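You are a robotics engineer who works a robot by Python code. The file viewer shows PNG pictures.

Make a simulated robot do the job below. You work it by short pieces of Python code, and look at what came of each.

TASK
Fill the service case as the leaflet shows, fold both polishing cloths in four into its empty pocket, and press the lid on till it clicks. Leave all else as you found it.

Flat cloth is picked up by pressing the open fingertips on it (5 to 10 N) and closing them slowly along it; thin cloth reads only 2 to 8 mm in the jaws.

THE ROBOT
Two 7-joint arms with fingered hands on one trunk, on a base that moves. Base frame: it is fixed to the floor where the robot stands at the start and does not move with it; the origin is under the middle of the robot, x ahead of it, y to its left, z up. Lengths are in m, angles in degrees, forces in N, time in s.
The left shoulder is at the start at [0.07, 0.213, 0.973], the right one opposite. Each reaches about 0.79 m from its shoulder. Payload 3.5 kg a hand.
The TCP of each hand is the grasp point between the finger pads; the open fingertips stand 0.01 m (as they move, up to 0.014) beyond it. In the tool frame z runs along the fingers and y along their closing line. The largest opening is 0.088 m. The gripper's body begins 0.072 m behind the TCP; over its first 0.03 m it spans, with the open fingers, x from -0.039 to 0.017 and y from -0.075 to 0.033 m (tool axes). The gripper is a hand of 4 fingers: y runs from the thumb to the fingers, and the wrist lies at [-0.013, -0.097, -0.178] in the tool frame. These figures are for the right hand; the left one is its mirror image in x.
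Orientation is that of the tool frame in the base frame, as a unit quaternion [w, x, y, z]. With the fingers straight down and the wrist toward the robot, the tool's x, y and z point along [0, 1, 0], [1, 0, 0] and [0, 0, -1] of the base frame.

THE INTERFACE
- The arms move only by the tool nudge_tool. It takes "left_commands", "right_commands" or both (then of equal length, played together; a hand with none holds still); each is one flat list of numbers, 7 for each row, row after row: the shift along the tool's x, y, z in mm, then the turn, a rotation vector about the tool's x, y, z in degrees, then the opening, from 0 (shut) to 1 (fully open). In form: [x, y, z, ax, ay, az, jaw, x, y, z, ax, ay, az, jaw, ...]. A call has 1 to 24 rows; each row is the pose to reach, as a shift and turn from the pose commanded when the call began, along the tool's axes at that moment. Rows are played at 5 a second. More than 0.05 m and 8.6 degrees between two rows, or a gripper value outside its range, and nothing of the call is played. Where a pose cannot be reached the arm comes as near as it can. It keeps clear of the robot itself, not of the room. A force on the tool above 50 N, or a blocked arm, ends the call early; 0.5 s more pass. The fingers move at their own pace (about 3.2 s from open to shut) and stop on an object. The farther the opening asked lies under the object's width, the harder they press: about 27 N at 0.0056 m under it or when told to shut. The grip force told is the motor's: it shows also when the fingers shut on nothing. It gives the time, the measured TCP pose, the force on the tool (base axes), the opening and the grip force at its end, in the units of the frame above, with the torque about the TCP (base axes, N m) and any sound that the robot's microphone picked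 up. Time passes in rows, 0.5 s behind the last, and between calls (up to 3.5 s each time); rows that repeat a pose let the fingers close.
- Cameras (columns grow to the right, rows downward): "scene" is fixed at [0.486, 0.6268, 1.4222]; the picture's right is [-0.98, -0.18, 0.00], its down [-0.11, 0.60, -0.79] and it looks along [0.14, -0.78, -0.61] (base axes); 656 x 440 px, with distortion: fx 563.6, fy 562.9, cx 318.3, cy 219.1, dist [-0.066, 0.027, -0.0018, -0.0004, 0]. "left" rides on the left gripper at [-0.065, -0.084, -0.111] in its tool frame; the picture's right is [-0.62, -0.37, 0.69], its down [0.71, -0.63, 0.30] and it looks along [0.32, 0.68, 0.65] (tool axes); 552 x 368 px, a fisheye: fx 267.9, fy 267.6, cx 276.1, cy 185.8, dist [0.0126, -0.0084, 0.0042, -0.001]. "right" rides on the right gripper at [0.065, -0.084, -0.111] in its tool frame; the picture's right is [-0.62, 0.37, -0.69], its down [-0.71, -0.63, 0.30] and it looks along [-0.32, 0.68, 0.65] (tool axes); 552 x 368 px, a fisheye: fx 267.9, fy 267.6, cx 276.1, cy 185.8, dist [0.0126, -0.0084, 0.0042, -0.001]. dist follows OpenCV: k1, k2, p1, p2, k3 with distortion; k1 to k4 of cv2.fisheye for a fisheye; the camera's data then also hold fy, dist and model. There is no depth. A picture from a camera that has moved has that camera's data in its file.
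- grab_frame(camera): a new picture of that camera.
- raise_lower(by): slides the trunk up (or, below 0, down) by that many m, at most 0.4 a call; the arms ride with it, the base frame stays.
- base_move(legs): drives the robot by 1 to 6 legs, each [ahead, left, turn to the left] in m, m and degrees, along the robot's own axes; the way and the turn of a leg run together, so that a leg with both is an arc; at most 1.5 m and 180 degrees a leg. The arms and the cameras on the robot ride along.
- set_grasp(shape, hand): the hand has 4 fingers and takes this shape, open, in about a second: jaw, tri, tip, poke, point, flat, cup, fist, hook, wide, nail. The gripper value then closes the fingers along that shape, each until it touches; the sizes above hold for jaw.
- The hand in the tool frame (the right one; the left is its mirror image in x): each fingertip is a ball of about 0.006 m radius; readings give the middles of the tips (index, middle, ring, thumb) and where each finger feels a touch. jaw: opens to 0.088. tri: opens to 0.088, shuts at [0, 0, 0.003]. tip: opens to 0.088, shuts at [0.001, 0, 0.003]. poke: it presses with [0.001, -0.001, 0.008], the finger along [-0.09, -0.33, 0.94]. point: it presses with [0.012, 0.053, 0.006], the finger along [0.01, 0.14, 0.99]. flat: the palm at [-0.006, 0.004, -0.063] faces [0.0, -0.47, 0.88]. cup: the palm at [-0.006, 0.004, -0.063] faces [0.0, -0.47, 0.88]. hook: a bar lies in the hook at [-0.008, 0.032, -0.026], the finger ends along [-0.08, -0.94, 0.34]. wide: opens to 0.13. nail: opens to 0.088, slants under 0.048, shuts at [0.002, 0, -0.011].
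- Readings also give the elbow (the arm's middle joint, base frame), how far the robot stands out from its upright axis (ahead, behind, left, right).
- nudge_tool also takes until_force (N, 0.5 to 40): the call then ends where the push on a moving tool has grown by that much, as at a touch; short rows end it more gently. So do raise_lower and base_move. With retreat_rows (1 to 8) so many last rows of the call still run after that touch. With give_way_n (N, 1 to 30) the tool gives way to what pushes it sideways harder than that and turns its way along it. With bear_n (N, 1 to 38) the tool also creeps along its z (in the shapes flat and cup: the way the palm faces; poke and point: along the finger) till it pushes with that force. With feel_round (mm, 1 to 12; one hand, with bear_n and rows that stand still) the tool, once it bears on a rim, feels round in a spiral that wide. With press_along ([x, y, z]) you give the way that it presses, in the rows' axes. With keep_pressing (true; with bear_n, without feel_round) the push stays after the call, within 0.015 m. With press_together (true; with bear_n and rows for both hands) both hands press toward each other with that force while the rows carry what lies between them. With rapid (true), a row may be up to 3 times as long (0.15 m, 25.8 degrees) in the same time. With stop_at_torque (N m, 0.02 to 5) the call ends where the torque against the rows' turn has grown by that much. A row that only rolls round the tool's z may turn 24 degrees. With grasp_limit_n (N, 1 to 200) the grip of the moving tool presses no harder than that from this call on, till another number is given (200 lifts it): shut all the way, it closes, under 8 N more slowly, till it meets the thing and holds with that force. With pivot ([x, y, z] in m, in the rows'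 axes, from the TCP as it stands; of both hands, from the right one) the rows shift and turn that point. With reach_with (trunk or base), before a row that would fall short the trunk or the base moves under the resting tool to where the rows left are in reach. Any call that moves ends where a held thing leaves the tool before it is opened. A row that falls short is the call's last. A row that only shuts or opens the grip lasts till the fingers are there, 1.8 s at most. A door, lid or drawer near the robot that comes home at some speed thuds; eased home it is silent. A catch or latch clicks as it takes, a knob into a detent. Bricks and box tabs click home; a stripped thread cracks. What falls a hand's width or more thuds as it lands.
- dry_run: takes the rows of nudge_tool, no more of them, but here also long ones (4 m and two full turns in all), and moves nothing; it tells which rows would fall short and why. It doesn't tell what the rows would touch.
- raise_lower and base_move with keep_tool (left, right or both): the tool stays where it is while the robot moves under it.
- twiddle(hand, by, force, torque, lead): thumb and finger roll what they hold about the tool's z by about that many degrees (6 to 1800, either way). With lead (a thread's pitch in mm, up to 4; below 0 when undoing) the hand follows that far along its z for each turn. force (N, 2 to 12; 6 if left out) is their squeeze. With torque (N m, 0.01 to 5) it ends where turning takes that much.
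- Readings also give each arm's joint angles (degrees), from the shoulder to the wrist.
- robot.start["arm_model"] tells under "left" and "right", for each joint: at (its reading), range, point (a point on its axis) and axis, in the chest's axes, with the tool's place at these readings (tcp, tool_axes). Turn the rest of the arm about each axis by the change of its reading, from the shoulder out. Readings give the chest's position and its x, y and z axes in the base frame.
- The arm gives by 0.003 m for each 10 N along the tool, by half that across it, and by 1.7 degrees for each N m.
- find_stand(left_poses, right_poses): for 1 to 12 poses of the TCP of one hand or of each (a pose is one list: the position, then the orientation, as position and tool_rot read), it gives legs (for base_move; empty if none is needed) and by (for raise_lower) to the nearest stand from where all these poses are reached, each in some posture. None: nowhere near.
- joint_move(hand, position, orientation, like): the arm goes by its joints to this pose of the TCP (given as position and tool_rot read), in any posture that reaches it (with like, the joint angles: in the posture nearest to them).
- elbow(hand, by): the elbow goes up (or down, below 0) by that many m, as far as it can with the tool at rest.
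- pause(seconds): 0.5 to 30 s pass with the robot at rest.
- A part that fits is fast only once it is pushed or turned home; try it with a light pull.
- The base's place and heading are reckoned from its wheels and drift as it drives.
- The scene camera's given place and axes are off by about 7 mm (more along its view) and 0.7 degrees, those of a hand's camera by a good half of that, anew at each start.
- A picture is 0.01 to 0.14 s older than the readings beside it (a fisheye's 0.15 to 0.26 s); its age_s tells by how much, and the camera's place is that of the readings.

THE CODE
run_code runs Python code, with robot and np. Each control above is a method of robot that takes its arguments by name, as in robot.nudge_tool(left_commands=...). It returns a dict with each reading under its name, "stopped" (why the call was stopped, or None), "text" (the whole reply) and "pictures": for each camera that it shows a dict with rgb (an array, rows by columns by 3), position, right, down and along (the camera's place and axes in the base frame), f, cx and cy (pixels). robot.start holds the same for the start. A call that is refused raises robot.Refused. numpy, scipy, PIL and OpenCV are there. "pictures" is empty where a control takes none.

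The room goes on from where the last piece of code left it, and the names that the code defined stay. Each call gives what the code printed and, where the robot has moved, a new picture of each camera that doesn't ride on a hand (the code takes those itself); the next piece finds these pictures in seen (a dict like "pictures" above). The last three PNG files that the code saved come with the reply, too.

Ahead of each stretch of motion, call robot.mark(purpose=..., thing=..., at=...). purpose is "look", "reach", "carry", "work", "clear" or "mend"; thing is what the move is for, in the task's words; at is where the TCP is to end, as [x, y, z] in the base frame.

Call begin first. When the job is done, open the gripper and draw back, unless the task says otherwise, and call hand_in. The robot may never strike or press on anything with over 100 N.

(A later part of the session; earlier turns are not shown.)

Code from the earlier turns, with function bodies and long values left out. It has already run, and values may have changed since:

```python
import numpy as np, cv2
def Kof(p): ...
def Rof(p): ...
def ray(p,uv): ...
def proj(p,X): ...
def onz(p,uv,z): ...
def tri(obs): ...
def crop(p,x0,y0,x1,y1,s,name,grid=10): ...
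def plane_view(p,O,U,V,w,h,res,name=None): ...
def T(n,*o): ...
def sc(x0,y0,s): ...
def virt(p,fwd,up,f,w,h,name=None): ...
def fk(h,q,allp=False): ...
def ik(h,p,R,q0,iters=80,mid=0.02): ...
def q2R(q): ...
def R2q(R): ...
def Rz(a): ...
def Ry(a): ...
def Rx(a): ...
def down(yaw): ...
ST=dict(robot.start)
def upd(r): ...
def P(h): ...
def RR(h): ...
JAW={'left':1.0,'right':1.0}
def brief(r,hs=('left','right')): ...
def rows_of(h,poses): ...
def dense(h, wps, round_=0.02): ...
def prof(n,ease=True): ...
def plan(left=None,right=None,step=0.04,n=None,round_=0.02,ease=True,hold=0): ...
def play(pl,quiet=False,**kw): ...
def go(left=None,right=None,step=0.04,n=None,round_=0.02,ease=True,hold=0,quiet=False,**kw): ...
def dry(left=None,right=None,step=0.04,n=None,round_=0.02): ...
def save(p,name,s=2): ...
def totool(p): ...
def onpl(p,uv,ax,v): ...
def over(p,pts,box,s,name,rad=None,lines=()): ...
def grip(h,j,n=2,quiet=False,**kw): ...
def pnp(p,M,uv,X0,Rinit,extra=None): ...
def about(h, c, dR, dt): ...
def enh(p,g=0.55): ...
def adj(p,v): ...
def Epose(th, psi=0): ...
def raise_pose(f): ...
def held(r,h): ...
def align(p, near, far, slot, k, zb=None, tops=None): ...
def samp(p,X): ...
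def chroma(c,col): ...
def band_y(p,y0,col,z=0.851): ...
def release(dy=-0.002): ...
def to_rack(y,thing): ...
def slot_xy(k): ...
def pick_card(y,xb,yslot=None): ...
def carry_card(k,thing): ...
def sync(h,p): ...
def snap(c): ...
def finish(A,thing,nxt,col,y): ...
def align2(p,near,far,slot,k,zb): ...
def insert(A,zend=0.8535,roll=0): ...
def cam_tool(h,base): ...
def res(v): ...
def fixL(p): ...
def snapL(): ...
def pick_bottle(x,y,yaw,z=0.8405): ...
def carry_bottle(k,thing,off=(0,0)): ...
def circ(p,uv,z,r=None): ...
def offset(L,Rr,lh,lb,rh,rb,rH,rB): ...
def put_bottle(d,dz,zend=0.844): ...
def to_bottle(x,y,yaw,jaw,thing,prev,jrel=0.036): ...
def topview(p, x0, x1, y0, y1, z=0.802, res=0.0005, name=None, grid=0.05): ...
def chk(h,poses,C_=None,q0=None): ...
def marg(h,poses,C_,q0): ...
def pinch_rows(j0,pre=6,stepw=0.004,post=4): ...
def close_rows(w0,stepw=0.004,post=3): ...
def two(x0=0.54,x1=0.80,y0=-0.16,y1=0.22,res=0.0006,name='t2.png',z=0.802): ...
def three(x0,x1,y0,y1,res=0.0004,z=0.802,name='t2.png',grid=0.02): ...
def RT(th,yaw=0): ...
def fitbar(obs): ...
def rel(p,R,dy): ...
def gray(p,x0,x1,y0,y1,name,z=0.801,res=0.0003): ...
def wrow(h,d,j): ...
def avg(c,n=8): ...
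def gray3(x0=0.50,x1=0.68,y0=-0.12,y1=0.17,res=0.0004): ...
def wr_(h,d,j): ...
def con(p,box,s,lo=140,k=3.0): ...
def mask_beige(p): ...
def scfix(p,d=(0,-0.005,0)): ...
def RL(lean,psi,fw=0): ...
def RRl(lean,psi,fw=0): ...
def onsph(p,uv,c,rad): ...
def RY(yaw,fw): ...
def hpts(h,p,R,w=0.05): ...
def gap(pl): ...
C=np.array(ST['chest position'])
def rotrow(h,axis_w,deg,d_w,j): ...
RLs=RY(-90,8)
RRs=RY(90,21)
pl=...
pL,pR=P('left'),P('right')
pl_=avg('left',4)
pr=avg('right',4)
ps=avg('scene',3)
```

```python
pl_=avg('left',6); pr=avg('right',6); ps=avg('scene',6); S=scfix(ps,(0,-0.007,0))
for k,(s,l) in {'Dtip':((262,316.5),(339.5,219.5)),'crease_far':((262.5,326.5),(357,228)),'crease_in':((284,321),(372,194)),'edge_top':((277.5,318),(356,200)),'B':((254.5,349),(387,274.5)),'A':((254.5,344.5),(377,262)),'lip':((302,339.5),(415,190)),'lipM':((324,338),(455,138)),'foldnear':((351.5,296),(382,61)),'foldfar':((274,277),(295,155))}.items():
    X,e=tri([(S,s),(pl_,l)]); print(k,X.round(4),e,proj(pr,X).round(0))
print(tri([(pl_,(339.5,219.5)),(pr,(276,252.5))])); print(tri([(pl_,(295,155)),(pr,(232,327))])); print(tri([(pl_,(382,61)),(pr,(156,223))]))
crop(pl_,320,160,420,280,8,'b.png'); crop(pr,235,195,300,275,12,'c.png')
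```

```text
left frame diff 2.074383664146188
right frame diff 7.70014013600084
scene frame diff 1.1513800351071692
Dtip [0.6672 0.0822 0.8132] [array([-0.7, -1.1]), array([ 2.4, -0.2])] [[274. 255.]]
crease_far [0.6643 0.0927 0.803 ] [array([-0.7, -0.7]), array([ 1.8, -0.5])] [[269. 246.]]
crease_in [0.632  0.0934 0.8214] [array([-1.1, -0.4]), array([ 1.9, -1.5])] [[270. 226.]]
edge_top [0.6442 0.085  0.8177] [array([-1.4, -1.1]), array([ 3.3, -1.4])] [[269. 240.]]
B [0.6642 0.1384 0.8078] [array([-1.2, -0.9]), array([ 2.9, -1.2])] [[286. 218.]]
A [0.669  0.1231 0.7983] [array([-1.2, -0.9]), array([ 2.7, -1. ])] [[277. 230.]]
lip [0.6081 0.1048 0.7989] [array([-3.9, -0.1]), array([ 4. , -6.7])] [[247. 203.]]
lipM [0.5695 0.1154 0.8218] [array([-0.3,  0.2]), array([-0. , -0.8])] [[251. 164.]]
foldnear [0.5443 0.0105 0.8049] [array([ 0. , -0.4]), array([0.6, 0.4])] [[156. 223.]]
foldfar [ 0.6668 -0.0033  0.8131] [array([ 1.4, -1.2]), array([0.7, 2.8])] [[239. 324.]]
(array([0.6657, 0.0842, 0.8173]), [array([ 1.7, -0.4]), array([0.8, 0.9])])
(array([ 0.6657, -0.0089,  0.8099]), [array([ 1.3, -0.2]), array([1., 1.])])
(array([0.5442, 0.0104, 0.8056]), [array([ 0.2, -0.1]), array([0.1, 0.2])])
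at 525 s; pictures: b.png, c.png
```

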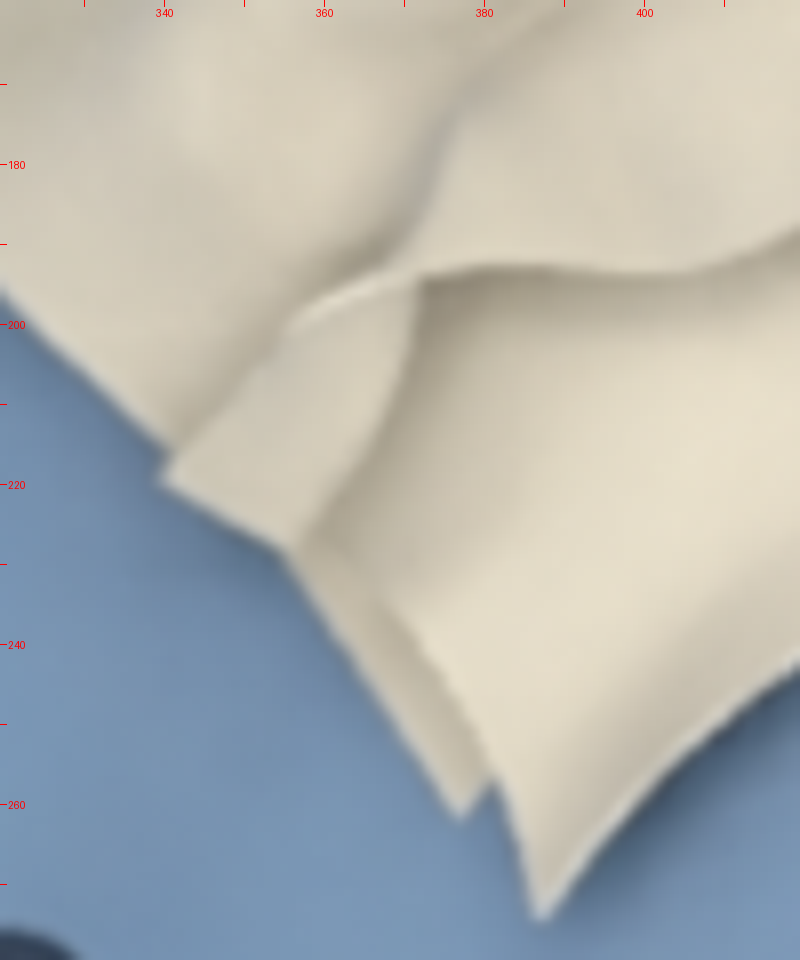

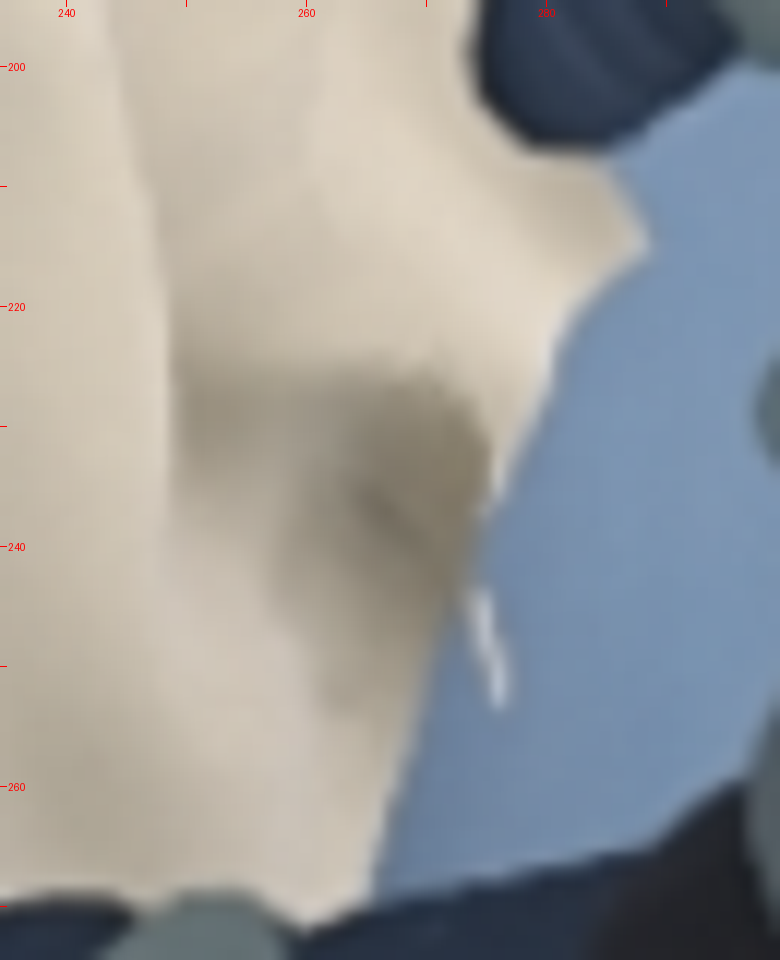

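```python
RLw=Rx(10)@RY(-90,6); j=0.55
def tcp_for_index(p,R,w): return np.array(p)-R@np.array([0,w/2+0.006,0.003])
w=j*0.088
a=tcp_for_index((0.655,0.064,0.819),RLw,w); b=tcp_for_index((0.657,0.108,0.8185),RLw,w); print(a,b)
robot.mark(purpose='work',thing='beige polishing cloth, dog-eared corner',at=list(map(float,b)))
r=go(left=[(a+np.array([0,-0.003,0.02]),RLw,j),(a,RLw,j),(b,RLw,j)],step=0.012,round_=0.004,hold=1)
pl_=snap('left'); pr=snap('right'); ps=snap('scene'); pl_=avg('left',4); pr=avg('right',4); ps=avg('scene',3)
crop(pl_,200,60,440,300,4,'b.png'); crop(pr,120,130,360,368,4,'c.png'); crop(ps,240,260,380,380,7,'a.png')
```

```text
[0.6547 0.0932 0.8272] [0.6567 0.1372 0.8267]
t 527.5 stopped: None
left [0.655  0.1362 0.8265] ypr [-89.8  -5.7   9.9] F [0.4, 0.2, 0.2] T [-0.03, 0.05, -0.02] w 0.0485 g 0.1 q [105.5, 20.5, 40.2, 73.7, 19.7, -33.0, -110.7]
   left joints allow a turn about the tool's z of : [60.0, -110.0]
left frame diff 25.60198586168872
right frame diff 2.065315847511027
scene frame diff 1.1515844419807835
at 528 s; pictures: scene, b.png, c.png, a.png
```

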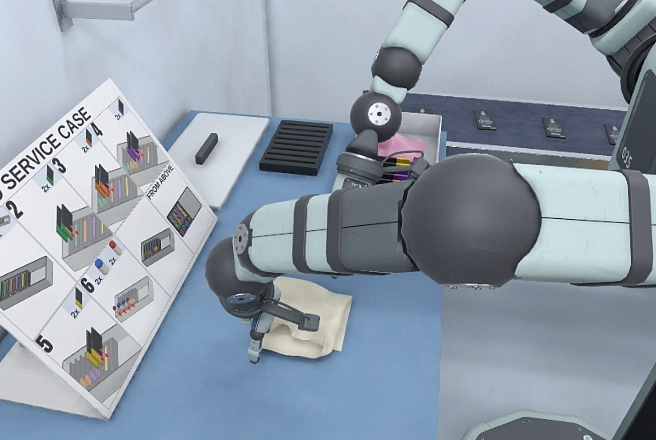

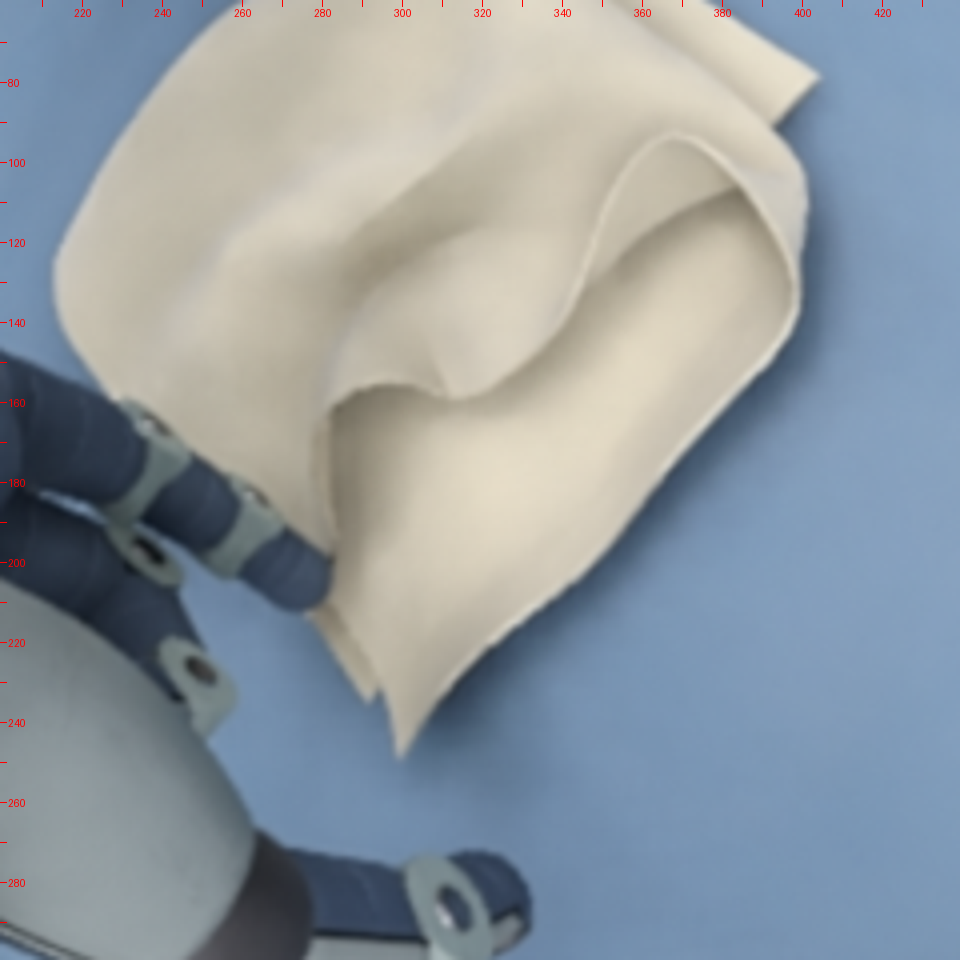

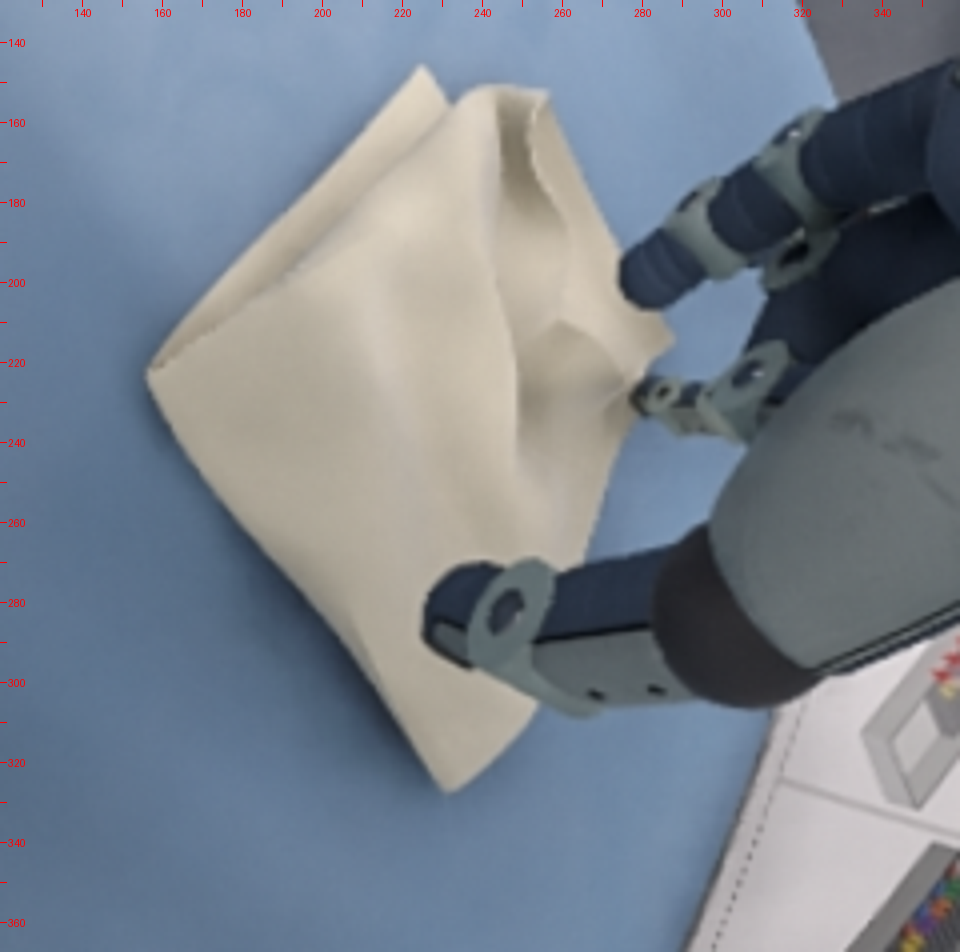

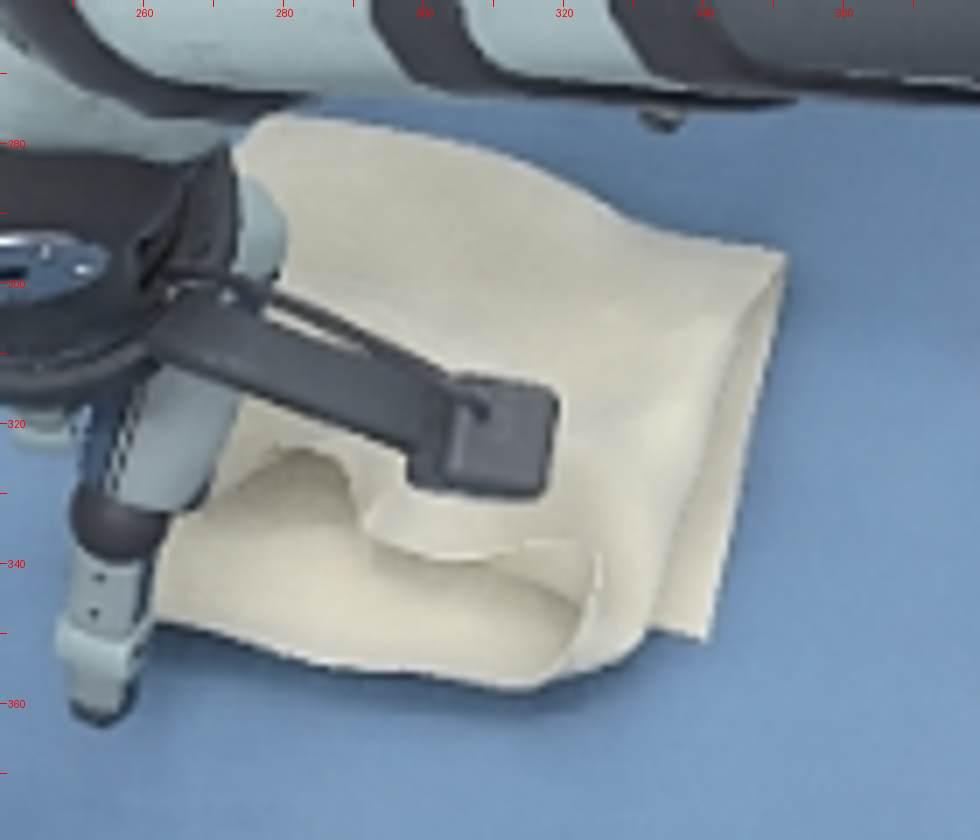

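```python
rows=wrow('left',[0,-0.002,-0.002],j)*4
for k in range(1,7): rows+=wrow('left',[0.0005*k,-0.002+0.0037*k,-0.002],j)
r=upd(robot.nudge_tool(left_commands=rows,bear_n=2.0)); brief(r,('left',))
p=P('left')
r=go(left=[(p+np.array([0,0.001,0.02]),RLw,j),(p+np.array([0.005,0.01,0.055]),RY(-90,6),j)],step=0.02,hold=1)
pl_=snap('left'); pr=snap('right'); ps=snap('scene'); pl_=avg('left',4); pr=avg('right',4); ps=avg('scene',3)
crop(pl_,220,20,460,260,4,'b.png'); crop(pr,120,130,360,368,4,'c.png'); crop(ps,240,260,380,380,7,'a.png')
```

```text
t 530.0 stopped: None
left [0.6588 0.1578 0.8164] ypr [-89.9  -5.6   9.9] F [0.1, 0.1, 0.2] T [-0.01, 0.01, -0.01] w 0.0485 g 0.0 q [104.3, 21.9, 38.4, 71.7, 18.1, -34.6, -112.6]
   left joints allow a turn about the tool's z of : [60.0, -120.0]
t 531.8 stopped: None
left [0.6639 0.1681 0.8718] ypr [-89.9  -6.3   0.2] F [0.2, 0.2, 0.0] T [-0.03, 0.01, -0.01] w 0.0485 g 0.0 q [108.6, 29.7, 40.8, 73.7, 14.1, -41.8, -112.7]
   left joints allow a turn about the tool's z of : [160.0, -190.0]
left frame diff 9.439313235139677
right frame diff 1.1679154195547155
scene frame diff 1.1510705376940134
at 532 s; pictures: scene, b.png, c.png, a.png
```

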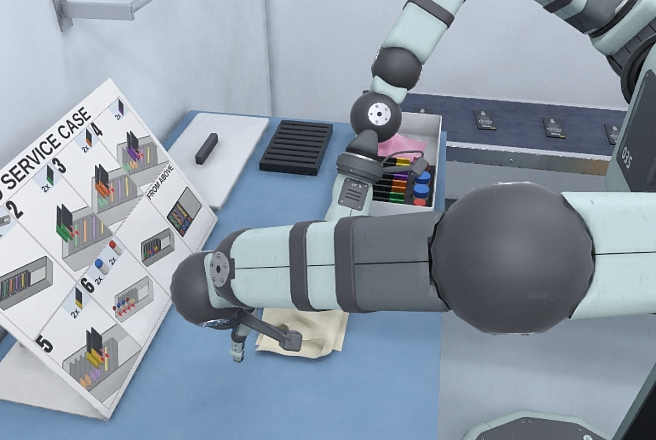

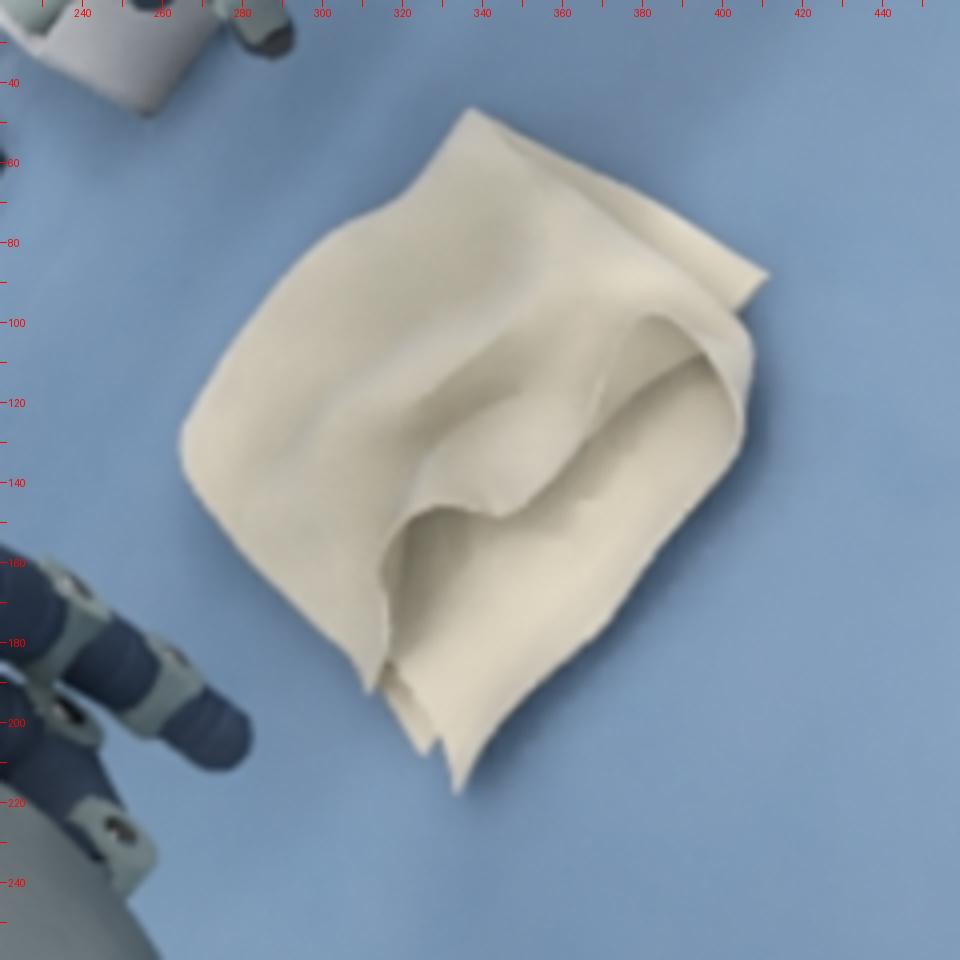

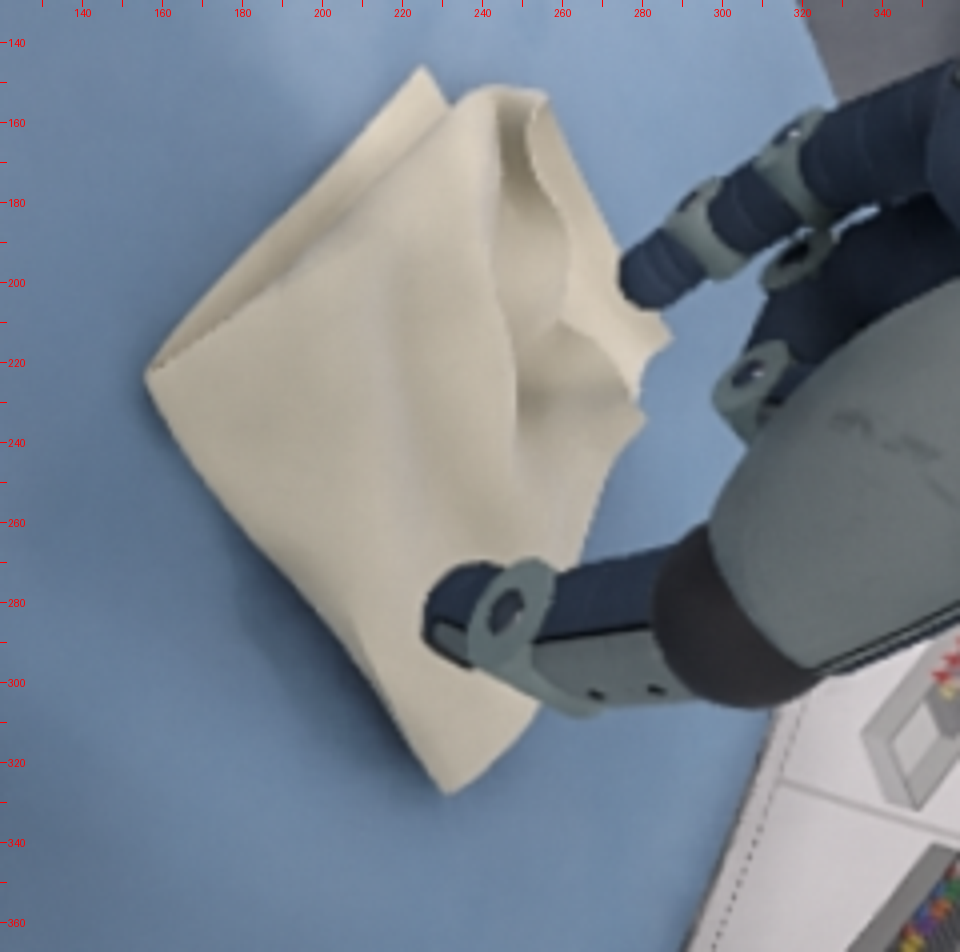

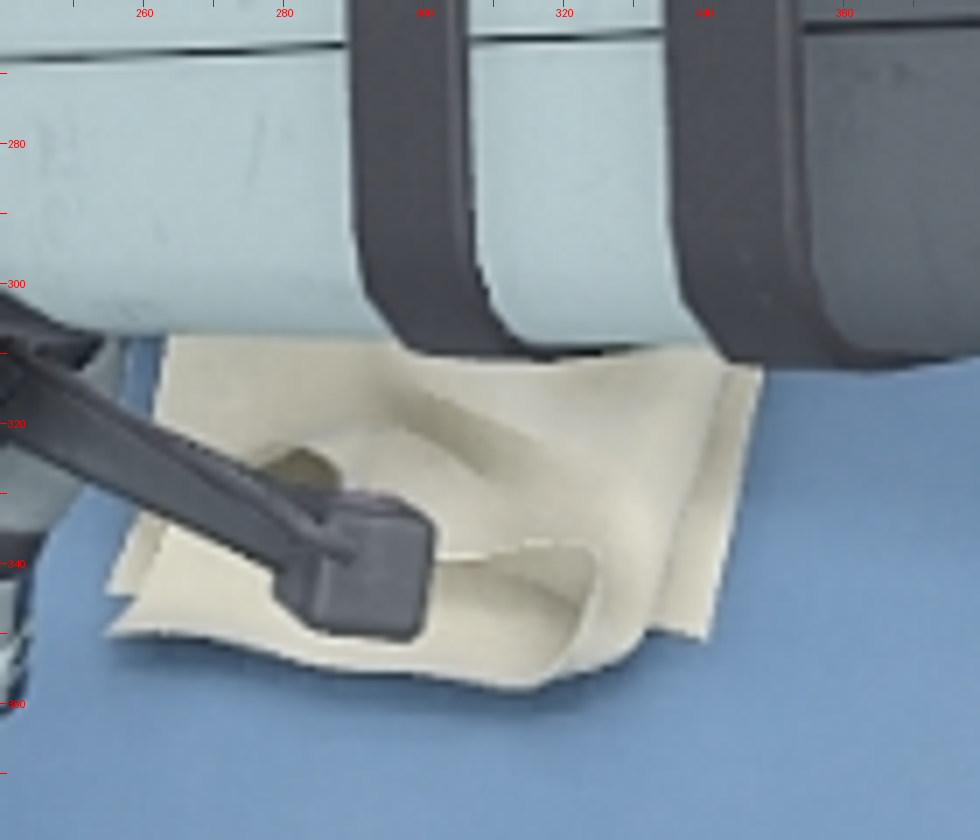

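```python
for k,(l,r_) in {'D':((311.5,193),(281,234)),'B':((334,218),(288,214)),'foldnear':((337,46.5),(156,223)),'foldfar':((264.5,131),(232,327)),'M':((412,88),(225,145.5))}.items():
    X,e=tri([(pl_,l),(pr,r_)]); print(k,X.round(4),e)
print('A',onz(pl_,(325.5,208.5),0.803))
three(0.52,0.70,-0.04,0.16,res=0.0004,z=0.808)
```

```text
D [0.6644 0.1103 0.8135] [array([ 1.4, -0.4]), array([0.8, 0.8])]
B [0.6625 0.1416 0.8109] [array([ 1.2, -0.4]), array([0.6, 0.6])]
foldnear [0.5444 0.0103 0.8063] [array([ 0.3, -0.2]), array([0.2, 0.5])]
foldfar [ 0.6685 -0.0081  0.8083] [array([ 1.5, -0.3]), array([1.4, 1.2])]
M [0.5463 0.1171 0.8028] [array([ 1.3, -0.9]), array([0.4, 1.2])]
A [[0.6683 0.1232 0.803 ]]
at 532 s; pictures: t2.png
```

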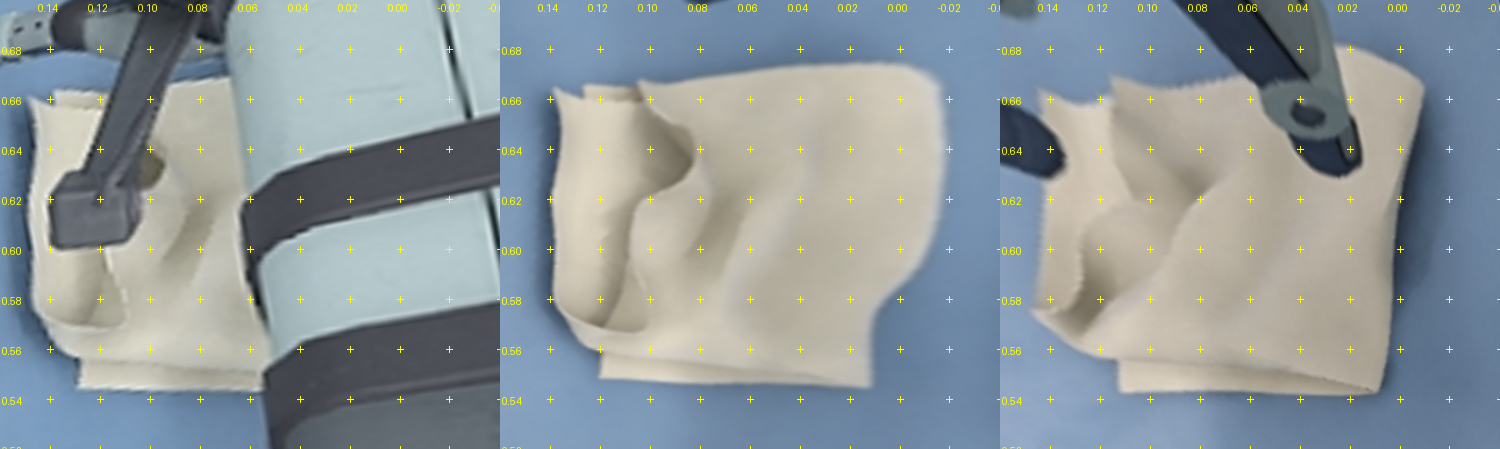

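```python
w0=0.046; j=w0/0.088; RRc=Rx(3)@RY(90,6)
g=np.array([0.604,0.012,0.822])
robot.mark(purpose='reach',thing='beige polishing cloth, folded',at=[0.604,0.012,0.813])
L=[((0.62,0.23,0.92),RY(-70,8),j),((0.54,0.26,0.95),RY(-45,10),j)]
R_=[((0.604,0.012,0.86),RRc,j),(g,RRc,j)]
pl=plan(left=L,right=R_,step=0.04,round_=0.015)
print(len(pl['left']),marg('left',[(p,R) for p,R,_ in pl['left']],C,ST['left_joint angles']), marg('right',[(p,R) for p,R,_ in pl['right']],C,ST['right_joint angles']))
r=play(pl)
r=grip('right',j,n=7,bear_n=5,grasp_limit_n=8)
pr=snap('right'); ps=snap('scene'); pr=avg('right',3); ps=avg('scene',3)
crop(pr,120,100,360,368,3,'c.png'); crop(ps,240,230,380,380,6,'a.png')
```

```text
9 (np.float64(18.0), (8, 3), 29) (np.float64(36.7), (8, 1), 14)
t 533.9 stopped: None
left [0.538  0.2598 0.9497] ypr [-44.9 -10.   -0.2] F [0.1, 0.3, 0.1] T [-0.02, 0.03, -0.03] w 0.0466 g 0.1 q [142.7, 75.4, 36.3, 127.6, 37.5, 1.4, -87.4]
right [0.605  0.0129 0.8226] ypr [89.9 -6.1  3.1] F [0.3, -0.3, 1.0] T [-0.03, 0.03, 0.01] w 0.0466 g 0.1 q [108.0, 8.9, 28.9, 84.0, -10.8, -20.6, -88.2]
   left joints allow a turn about the tool's z of : [150.0, -270.0]
   right joints allow a turn about the tool's z of : [150.0, -110.0]
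t 535.5 stopped: None
right [0.6058 0.0129 0.8159] ypr [89.9 -6.1  3.1] F [0.5, -0.4, 1.2] T [-0.03, 0.04, 0.02] w 0.0466 g 0.2 q [107.0, 8.6, 28.8, 83.1, -11.0, -20.5, -88.4]
   left_mean force : [0.1, 0.28, 0.02]
   right_mean force : [0.43, -0.49, 1.22]
   right joints allow a turn about the tool's z of : [150.0, -110.0]
[[[-0.0002, 0.0292, 0.0036], [-0.0065, -0.003, -0.0388], [-0.0208, -0.0064, -0.0467], [-0.0001, -0.0298, 0.0029]]]
right frame diff 14.01934336273892
scene frame diff 1.146247921286031
at 536 s; pictures: scene, c.png, a.png
```

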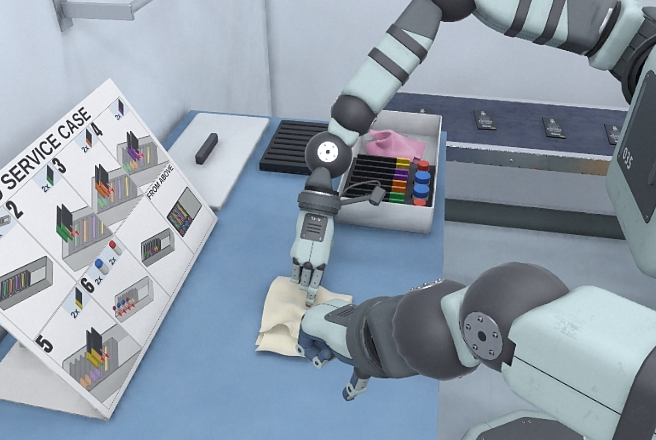

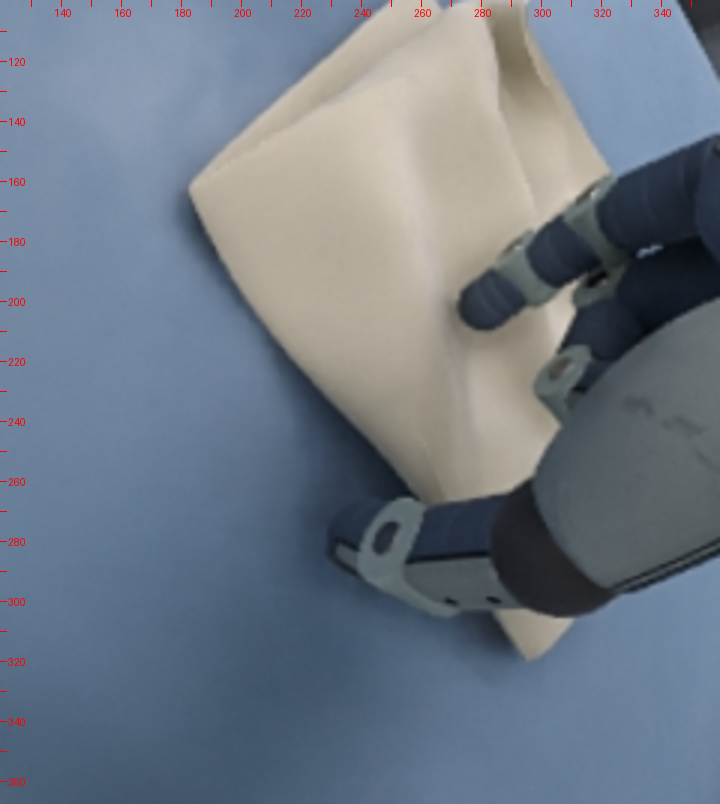

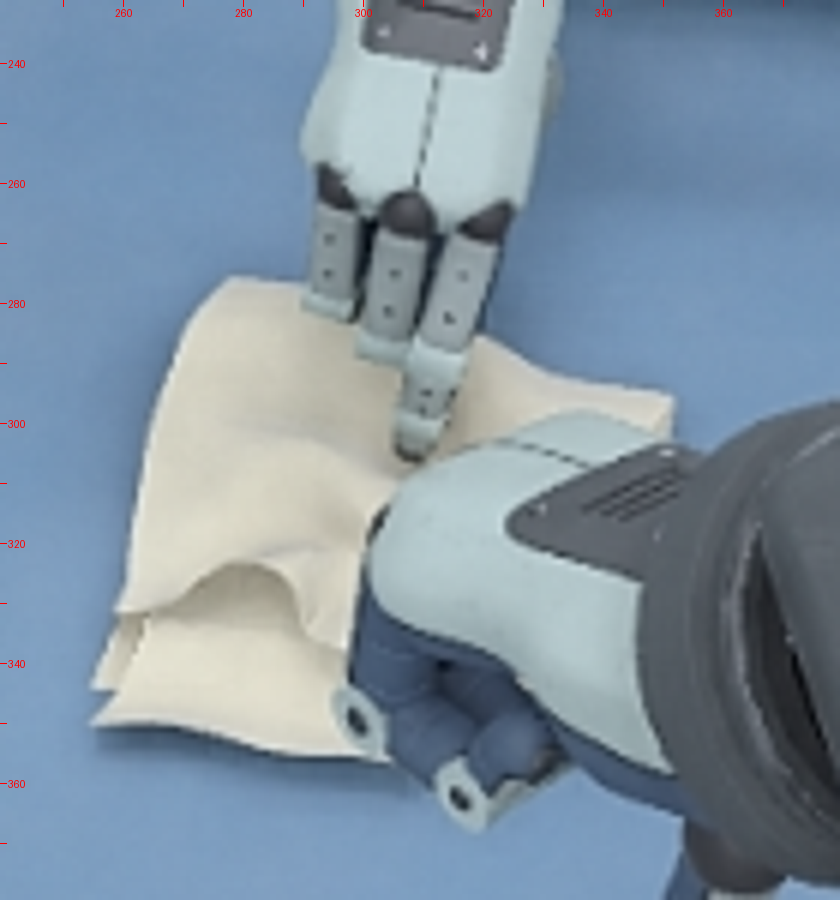

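```python
r=upd(robot.nudge_tool(right_commands=wrow('right',[0,0,-0.003],j)*5,bear_n=5,grasp_limit_n=8)); brief(r,('right',))
```

```text
t 536.8 stopped: None
right [0.6057 0.014  0.8127] ypr [89.9 -6.1  3. ] F [0.1, -0.9, 4.8] T [-0.15, 0.04, 0.01] w 0.047 g 0.2 q [106.4, 8.3, 28.7, 82.6, -11.1, -20.3, -88.4]
   left_mean force : [0.09, 0.29, 0.06]
   right_mean force : [0.02, -0.81, 3.48]
   right_touch : [None, None, None, [0.0028, -0.0339, 0.0093]]
   right joints allow a turn about the tool's z of : [150.0, -110.0]
at 537 s; pictures: scene
```

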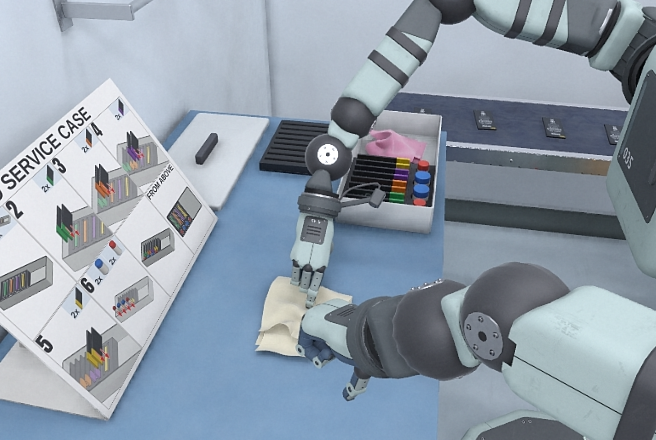

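```python
h='right'
a=rotrow(h,[1,0,0],-1.5,[0,0,-0.0008],j)+rotrow(h,[1,0,0],-3,[0,0,-0.0016],j)*2
w=w0
while w-0.004>0.0165:
    w-=0.004; a+=rotrow(h,[1,0,0],-3,[0,(w0-w)/2,-0.0016],w/0.088)
for k in range(3): a+=rotrow(h,[1,0,0],-3,[0,(w0-0.016)/2,-0.0016],0.0)
r=upd(robot.nudge_tool(right_commands=a,bear_n=5,grasp_limit_n=8)); JAW['right']=0.0; brief(r,('right',))
print(ST['right_fingertips'])
pr=snap('right'); ps=snap('scene'); pr=avg('right',3); ps=avg('scene',3)
crop(pr,120,100,360,368,3,'c.png'); crop(ps,240,230,380,380,6,'a.png')
```

```text
t 539.9 stopped: None
right [0.6063 0.0291 0.8132] ypr [90.  -6.2  0.3] F [-0.3, -1.5, 7.1] T [-0.05, 0.05, 0.01] w 0.0 g 3.2 q [107.0, 4.5, 29.2, 81.2, -8.4, -20.1, -86.0]
   left_mean force : [0.08, 0.29, 0.16]
   right_mean force : [-0.14, 0.27, 6.98]
   right joints allow a turn about the tool's z of : [130.0, -80.0]
[[0.0005, 0.0069, 0.0037], [-0.0065, -0.003, -0.0388], [-0.0203, -0.0063, -0.0467], [0.0001, -0.0082, 0.0032]]
right frame diff 10.403222471644613
scene frame diff 1.3065618070953438
at 540 s; pictures: scene, c.png, a.png
```

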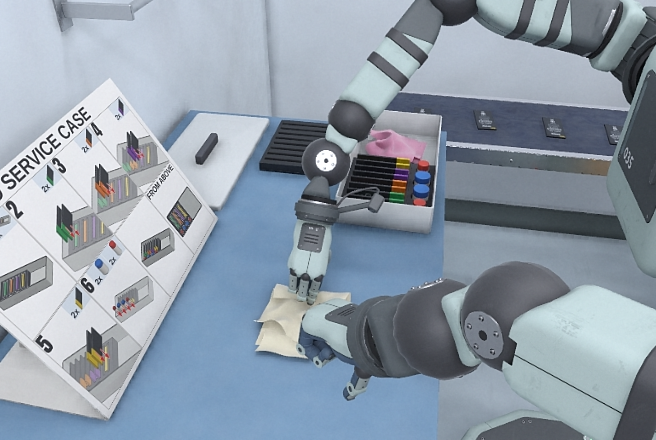

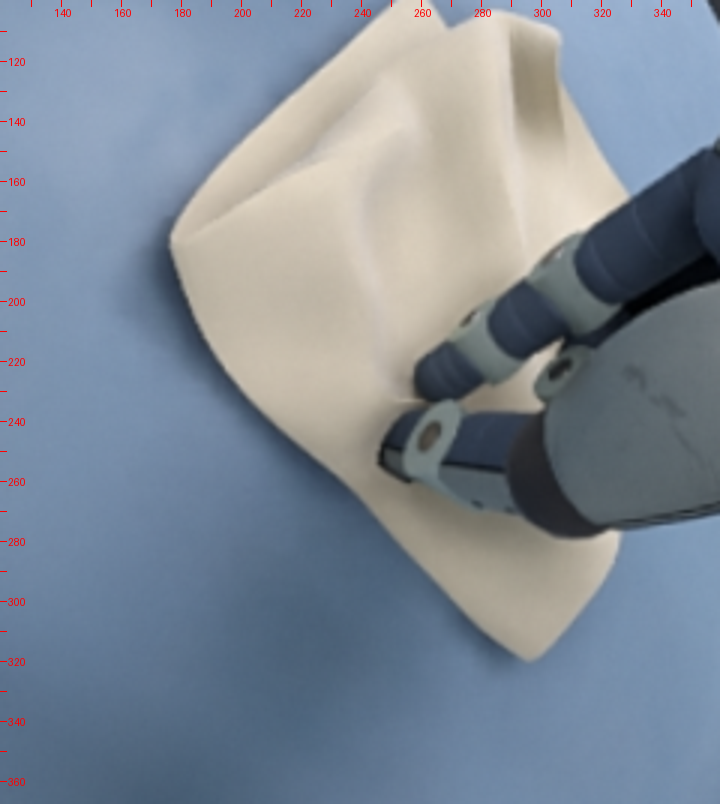

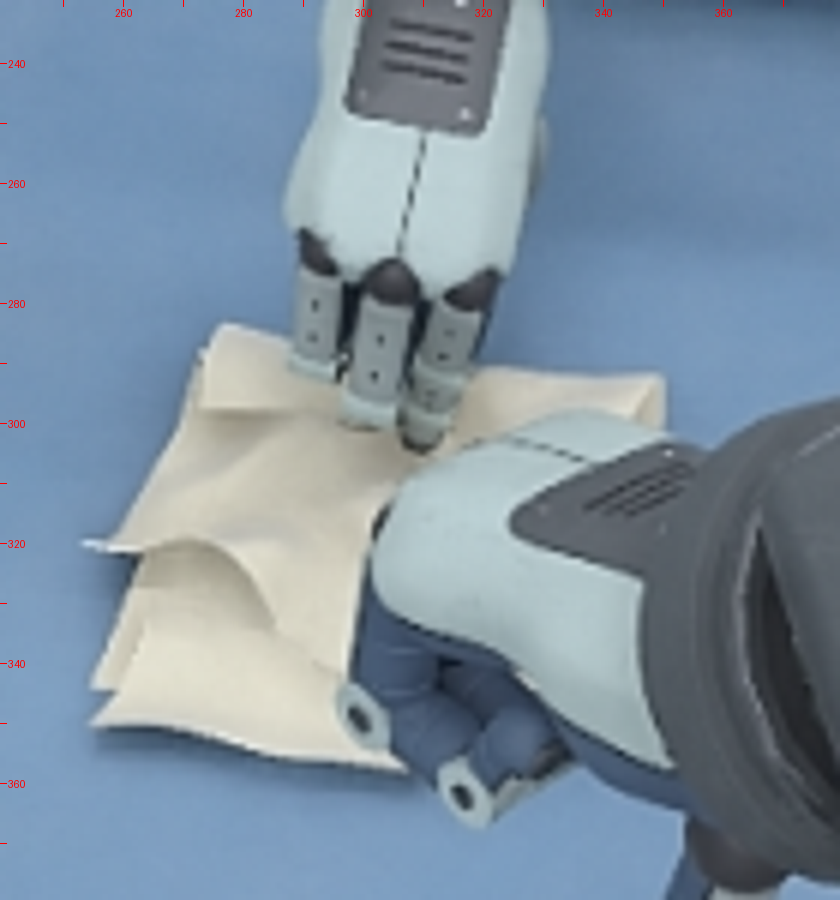

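```python
pl_=snap('left'); pl_=avg('left',6); pr=avg('right',6); ps=avg('scene',6)
save(pl_,'b.png'); c=proj(pl_,np.array([0.61,0.06,0.81]))[0]; print(c)
x0,y0=int(max(c[0]-70,0)),int(max(c[1]-70,0)); crop(pl_,x0,y0,min(x0+140,552),min(y0+140,368),7,'a.png'); crop(pr,160,70,350,330,4,'c.png')
```

```text
left frame diff 1.9878587087796682
right frame diff 9.812749422390254
scene frame diff 1.1513673318551367
[363.9272 101.5   ]
at 540 s; pictures: b.png, a.png, c.png
```

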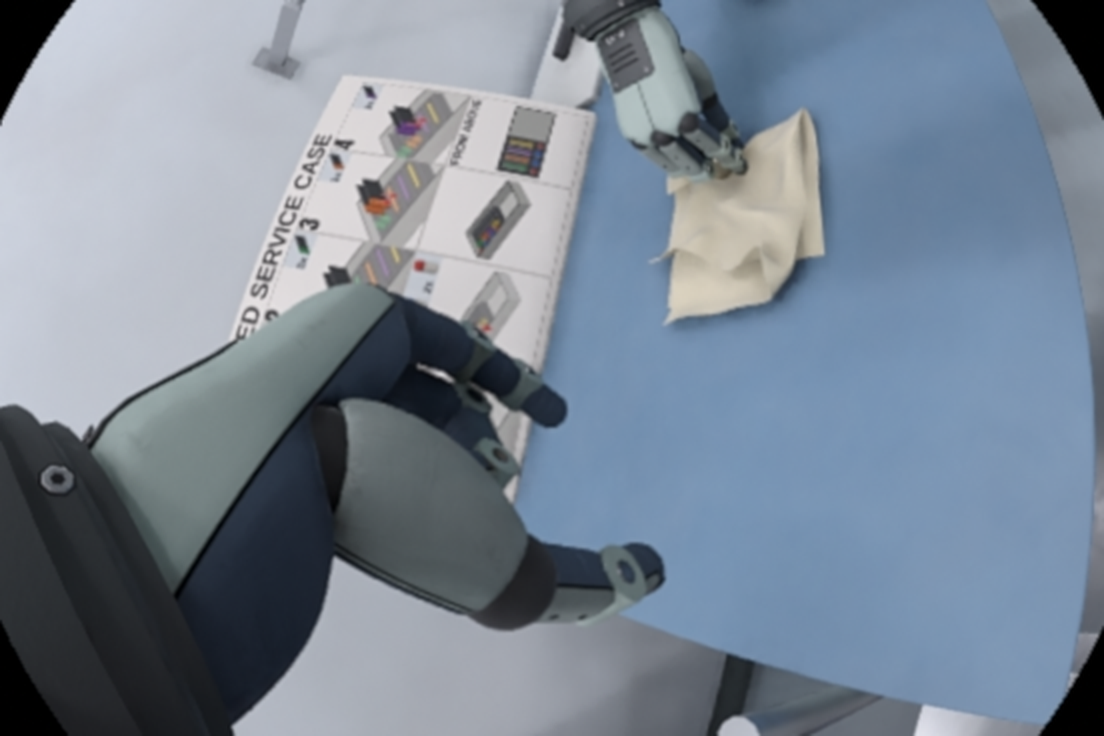

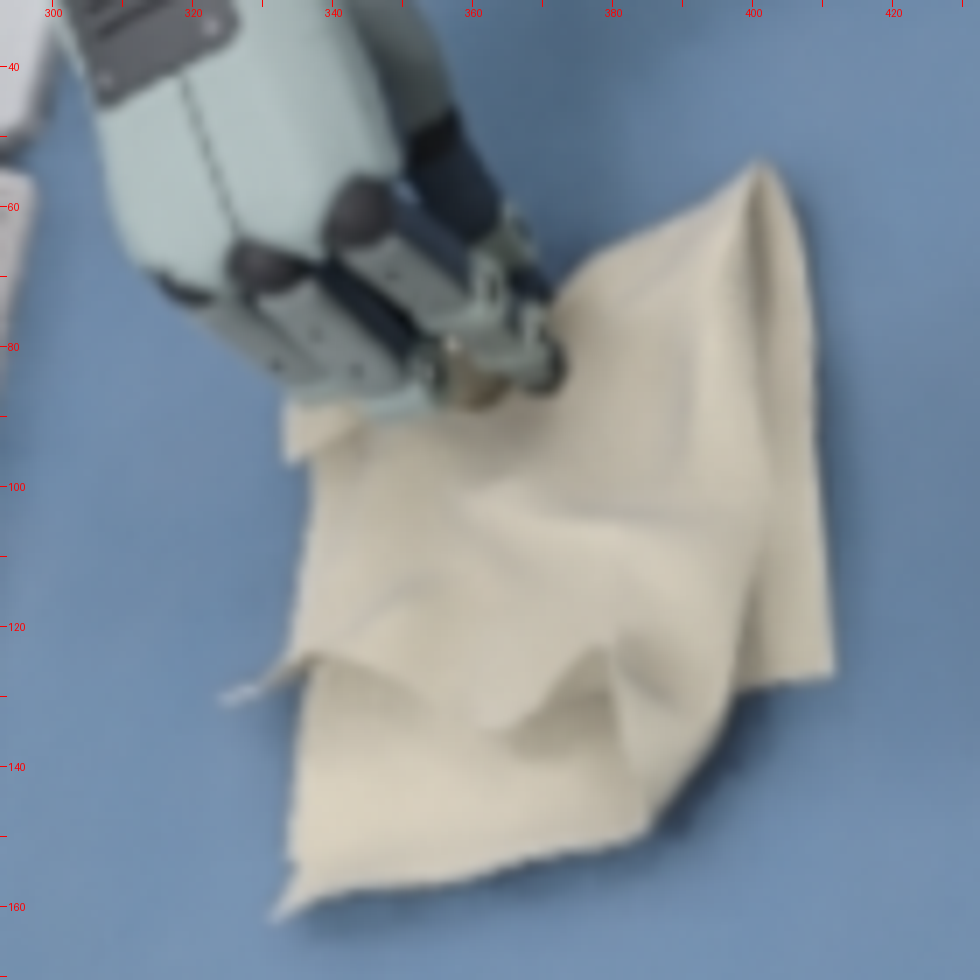

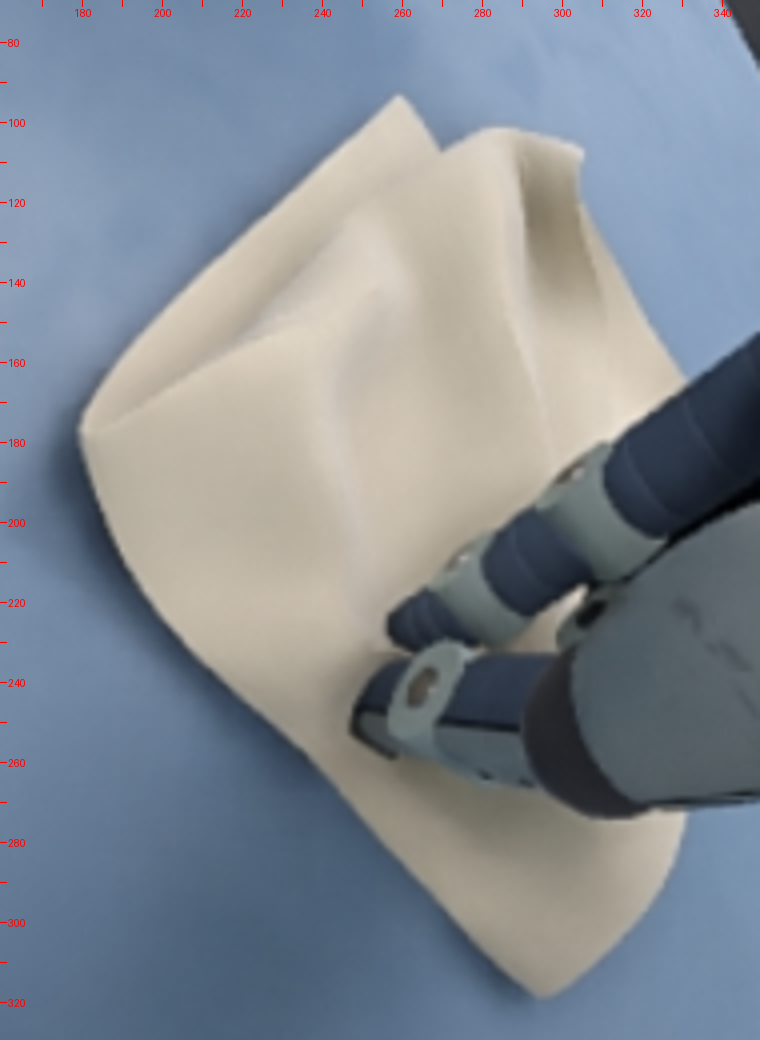

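```python
robot.mark(purpose='mend',thing='beige polishing cloth, outer layer',at=[0.63,0.05,0.865])
p=P('right')
r=go(right=[(p+np.array([0,0,0.006]),None,0.16)],n=2,quiet=True)
r=go(right=[(p+np.array([0,0,0.035]),None,0.3),((0.625,0.04,0.87),RY(90,6),0.4)],step=0.018,hold=2)
pl_=snap('left'); pr=snap('right'); ps=snap('scene'); pl_=avg('left',6); pr=avg('right',6); ps=avg('scene',6)
crop(pl_,300,35,430,175,7,'b.png'); crop(pr,130,90,340,350,4,'c.png'); crop(ps,240,250,380,380,7,'a.png')
```

```text
t 543.0 stopped: None
right [0.625  0.0392 0.8693] ypr [90.1 -6.1  0.1] F [0.4, -0.3, 1.2] T [-0.04, 0.04, 0.01] w 0.0359 g 0.0 q [113.0, 3.8, 31.2, 79.1, -7.0, -26.7, -81.7]
   left_mean force : [0.07, 0.28, 0.14]
   right_mean force : [0.4, -0.3, 1.18]
   right joints allow a turn about the tool's z of : [130.0, -70.0]
left frame diff 7.982227013757614
right frame diff 5.683988395295106
scene frame diff 1.1485599131559499
at 543 s; pictures: scene, b.png, c.png, a.png
```

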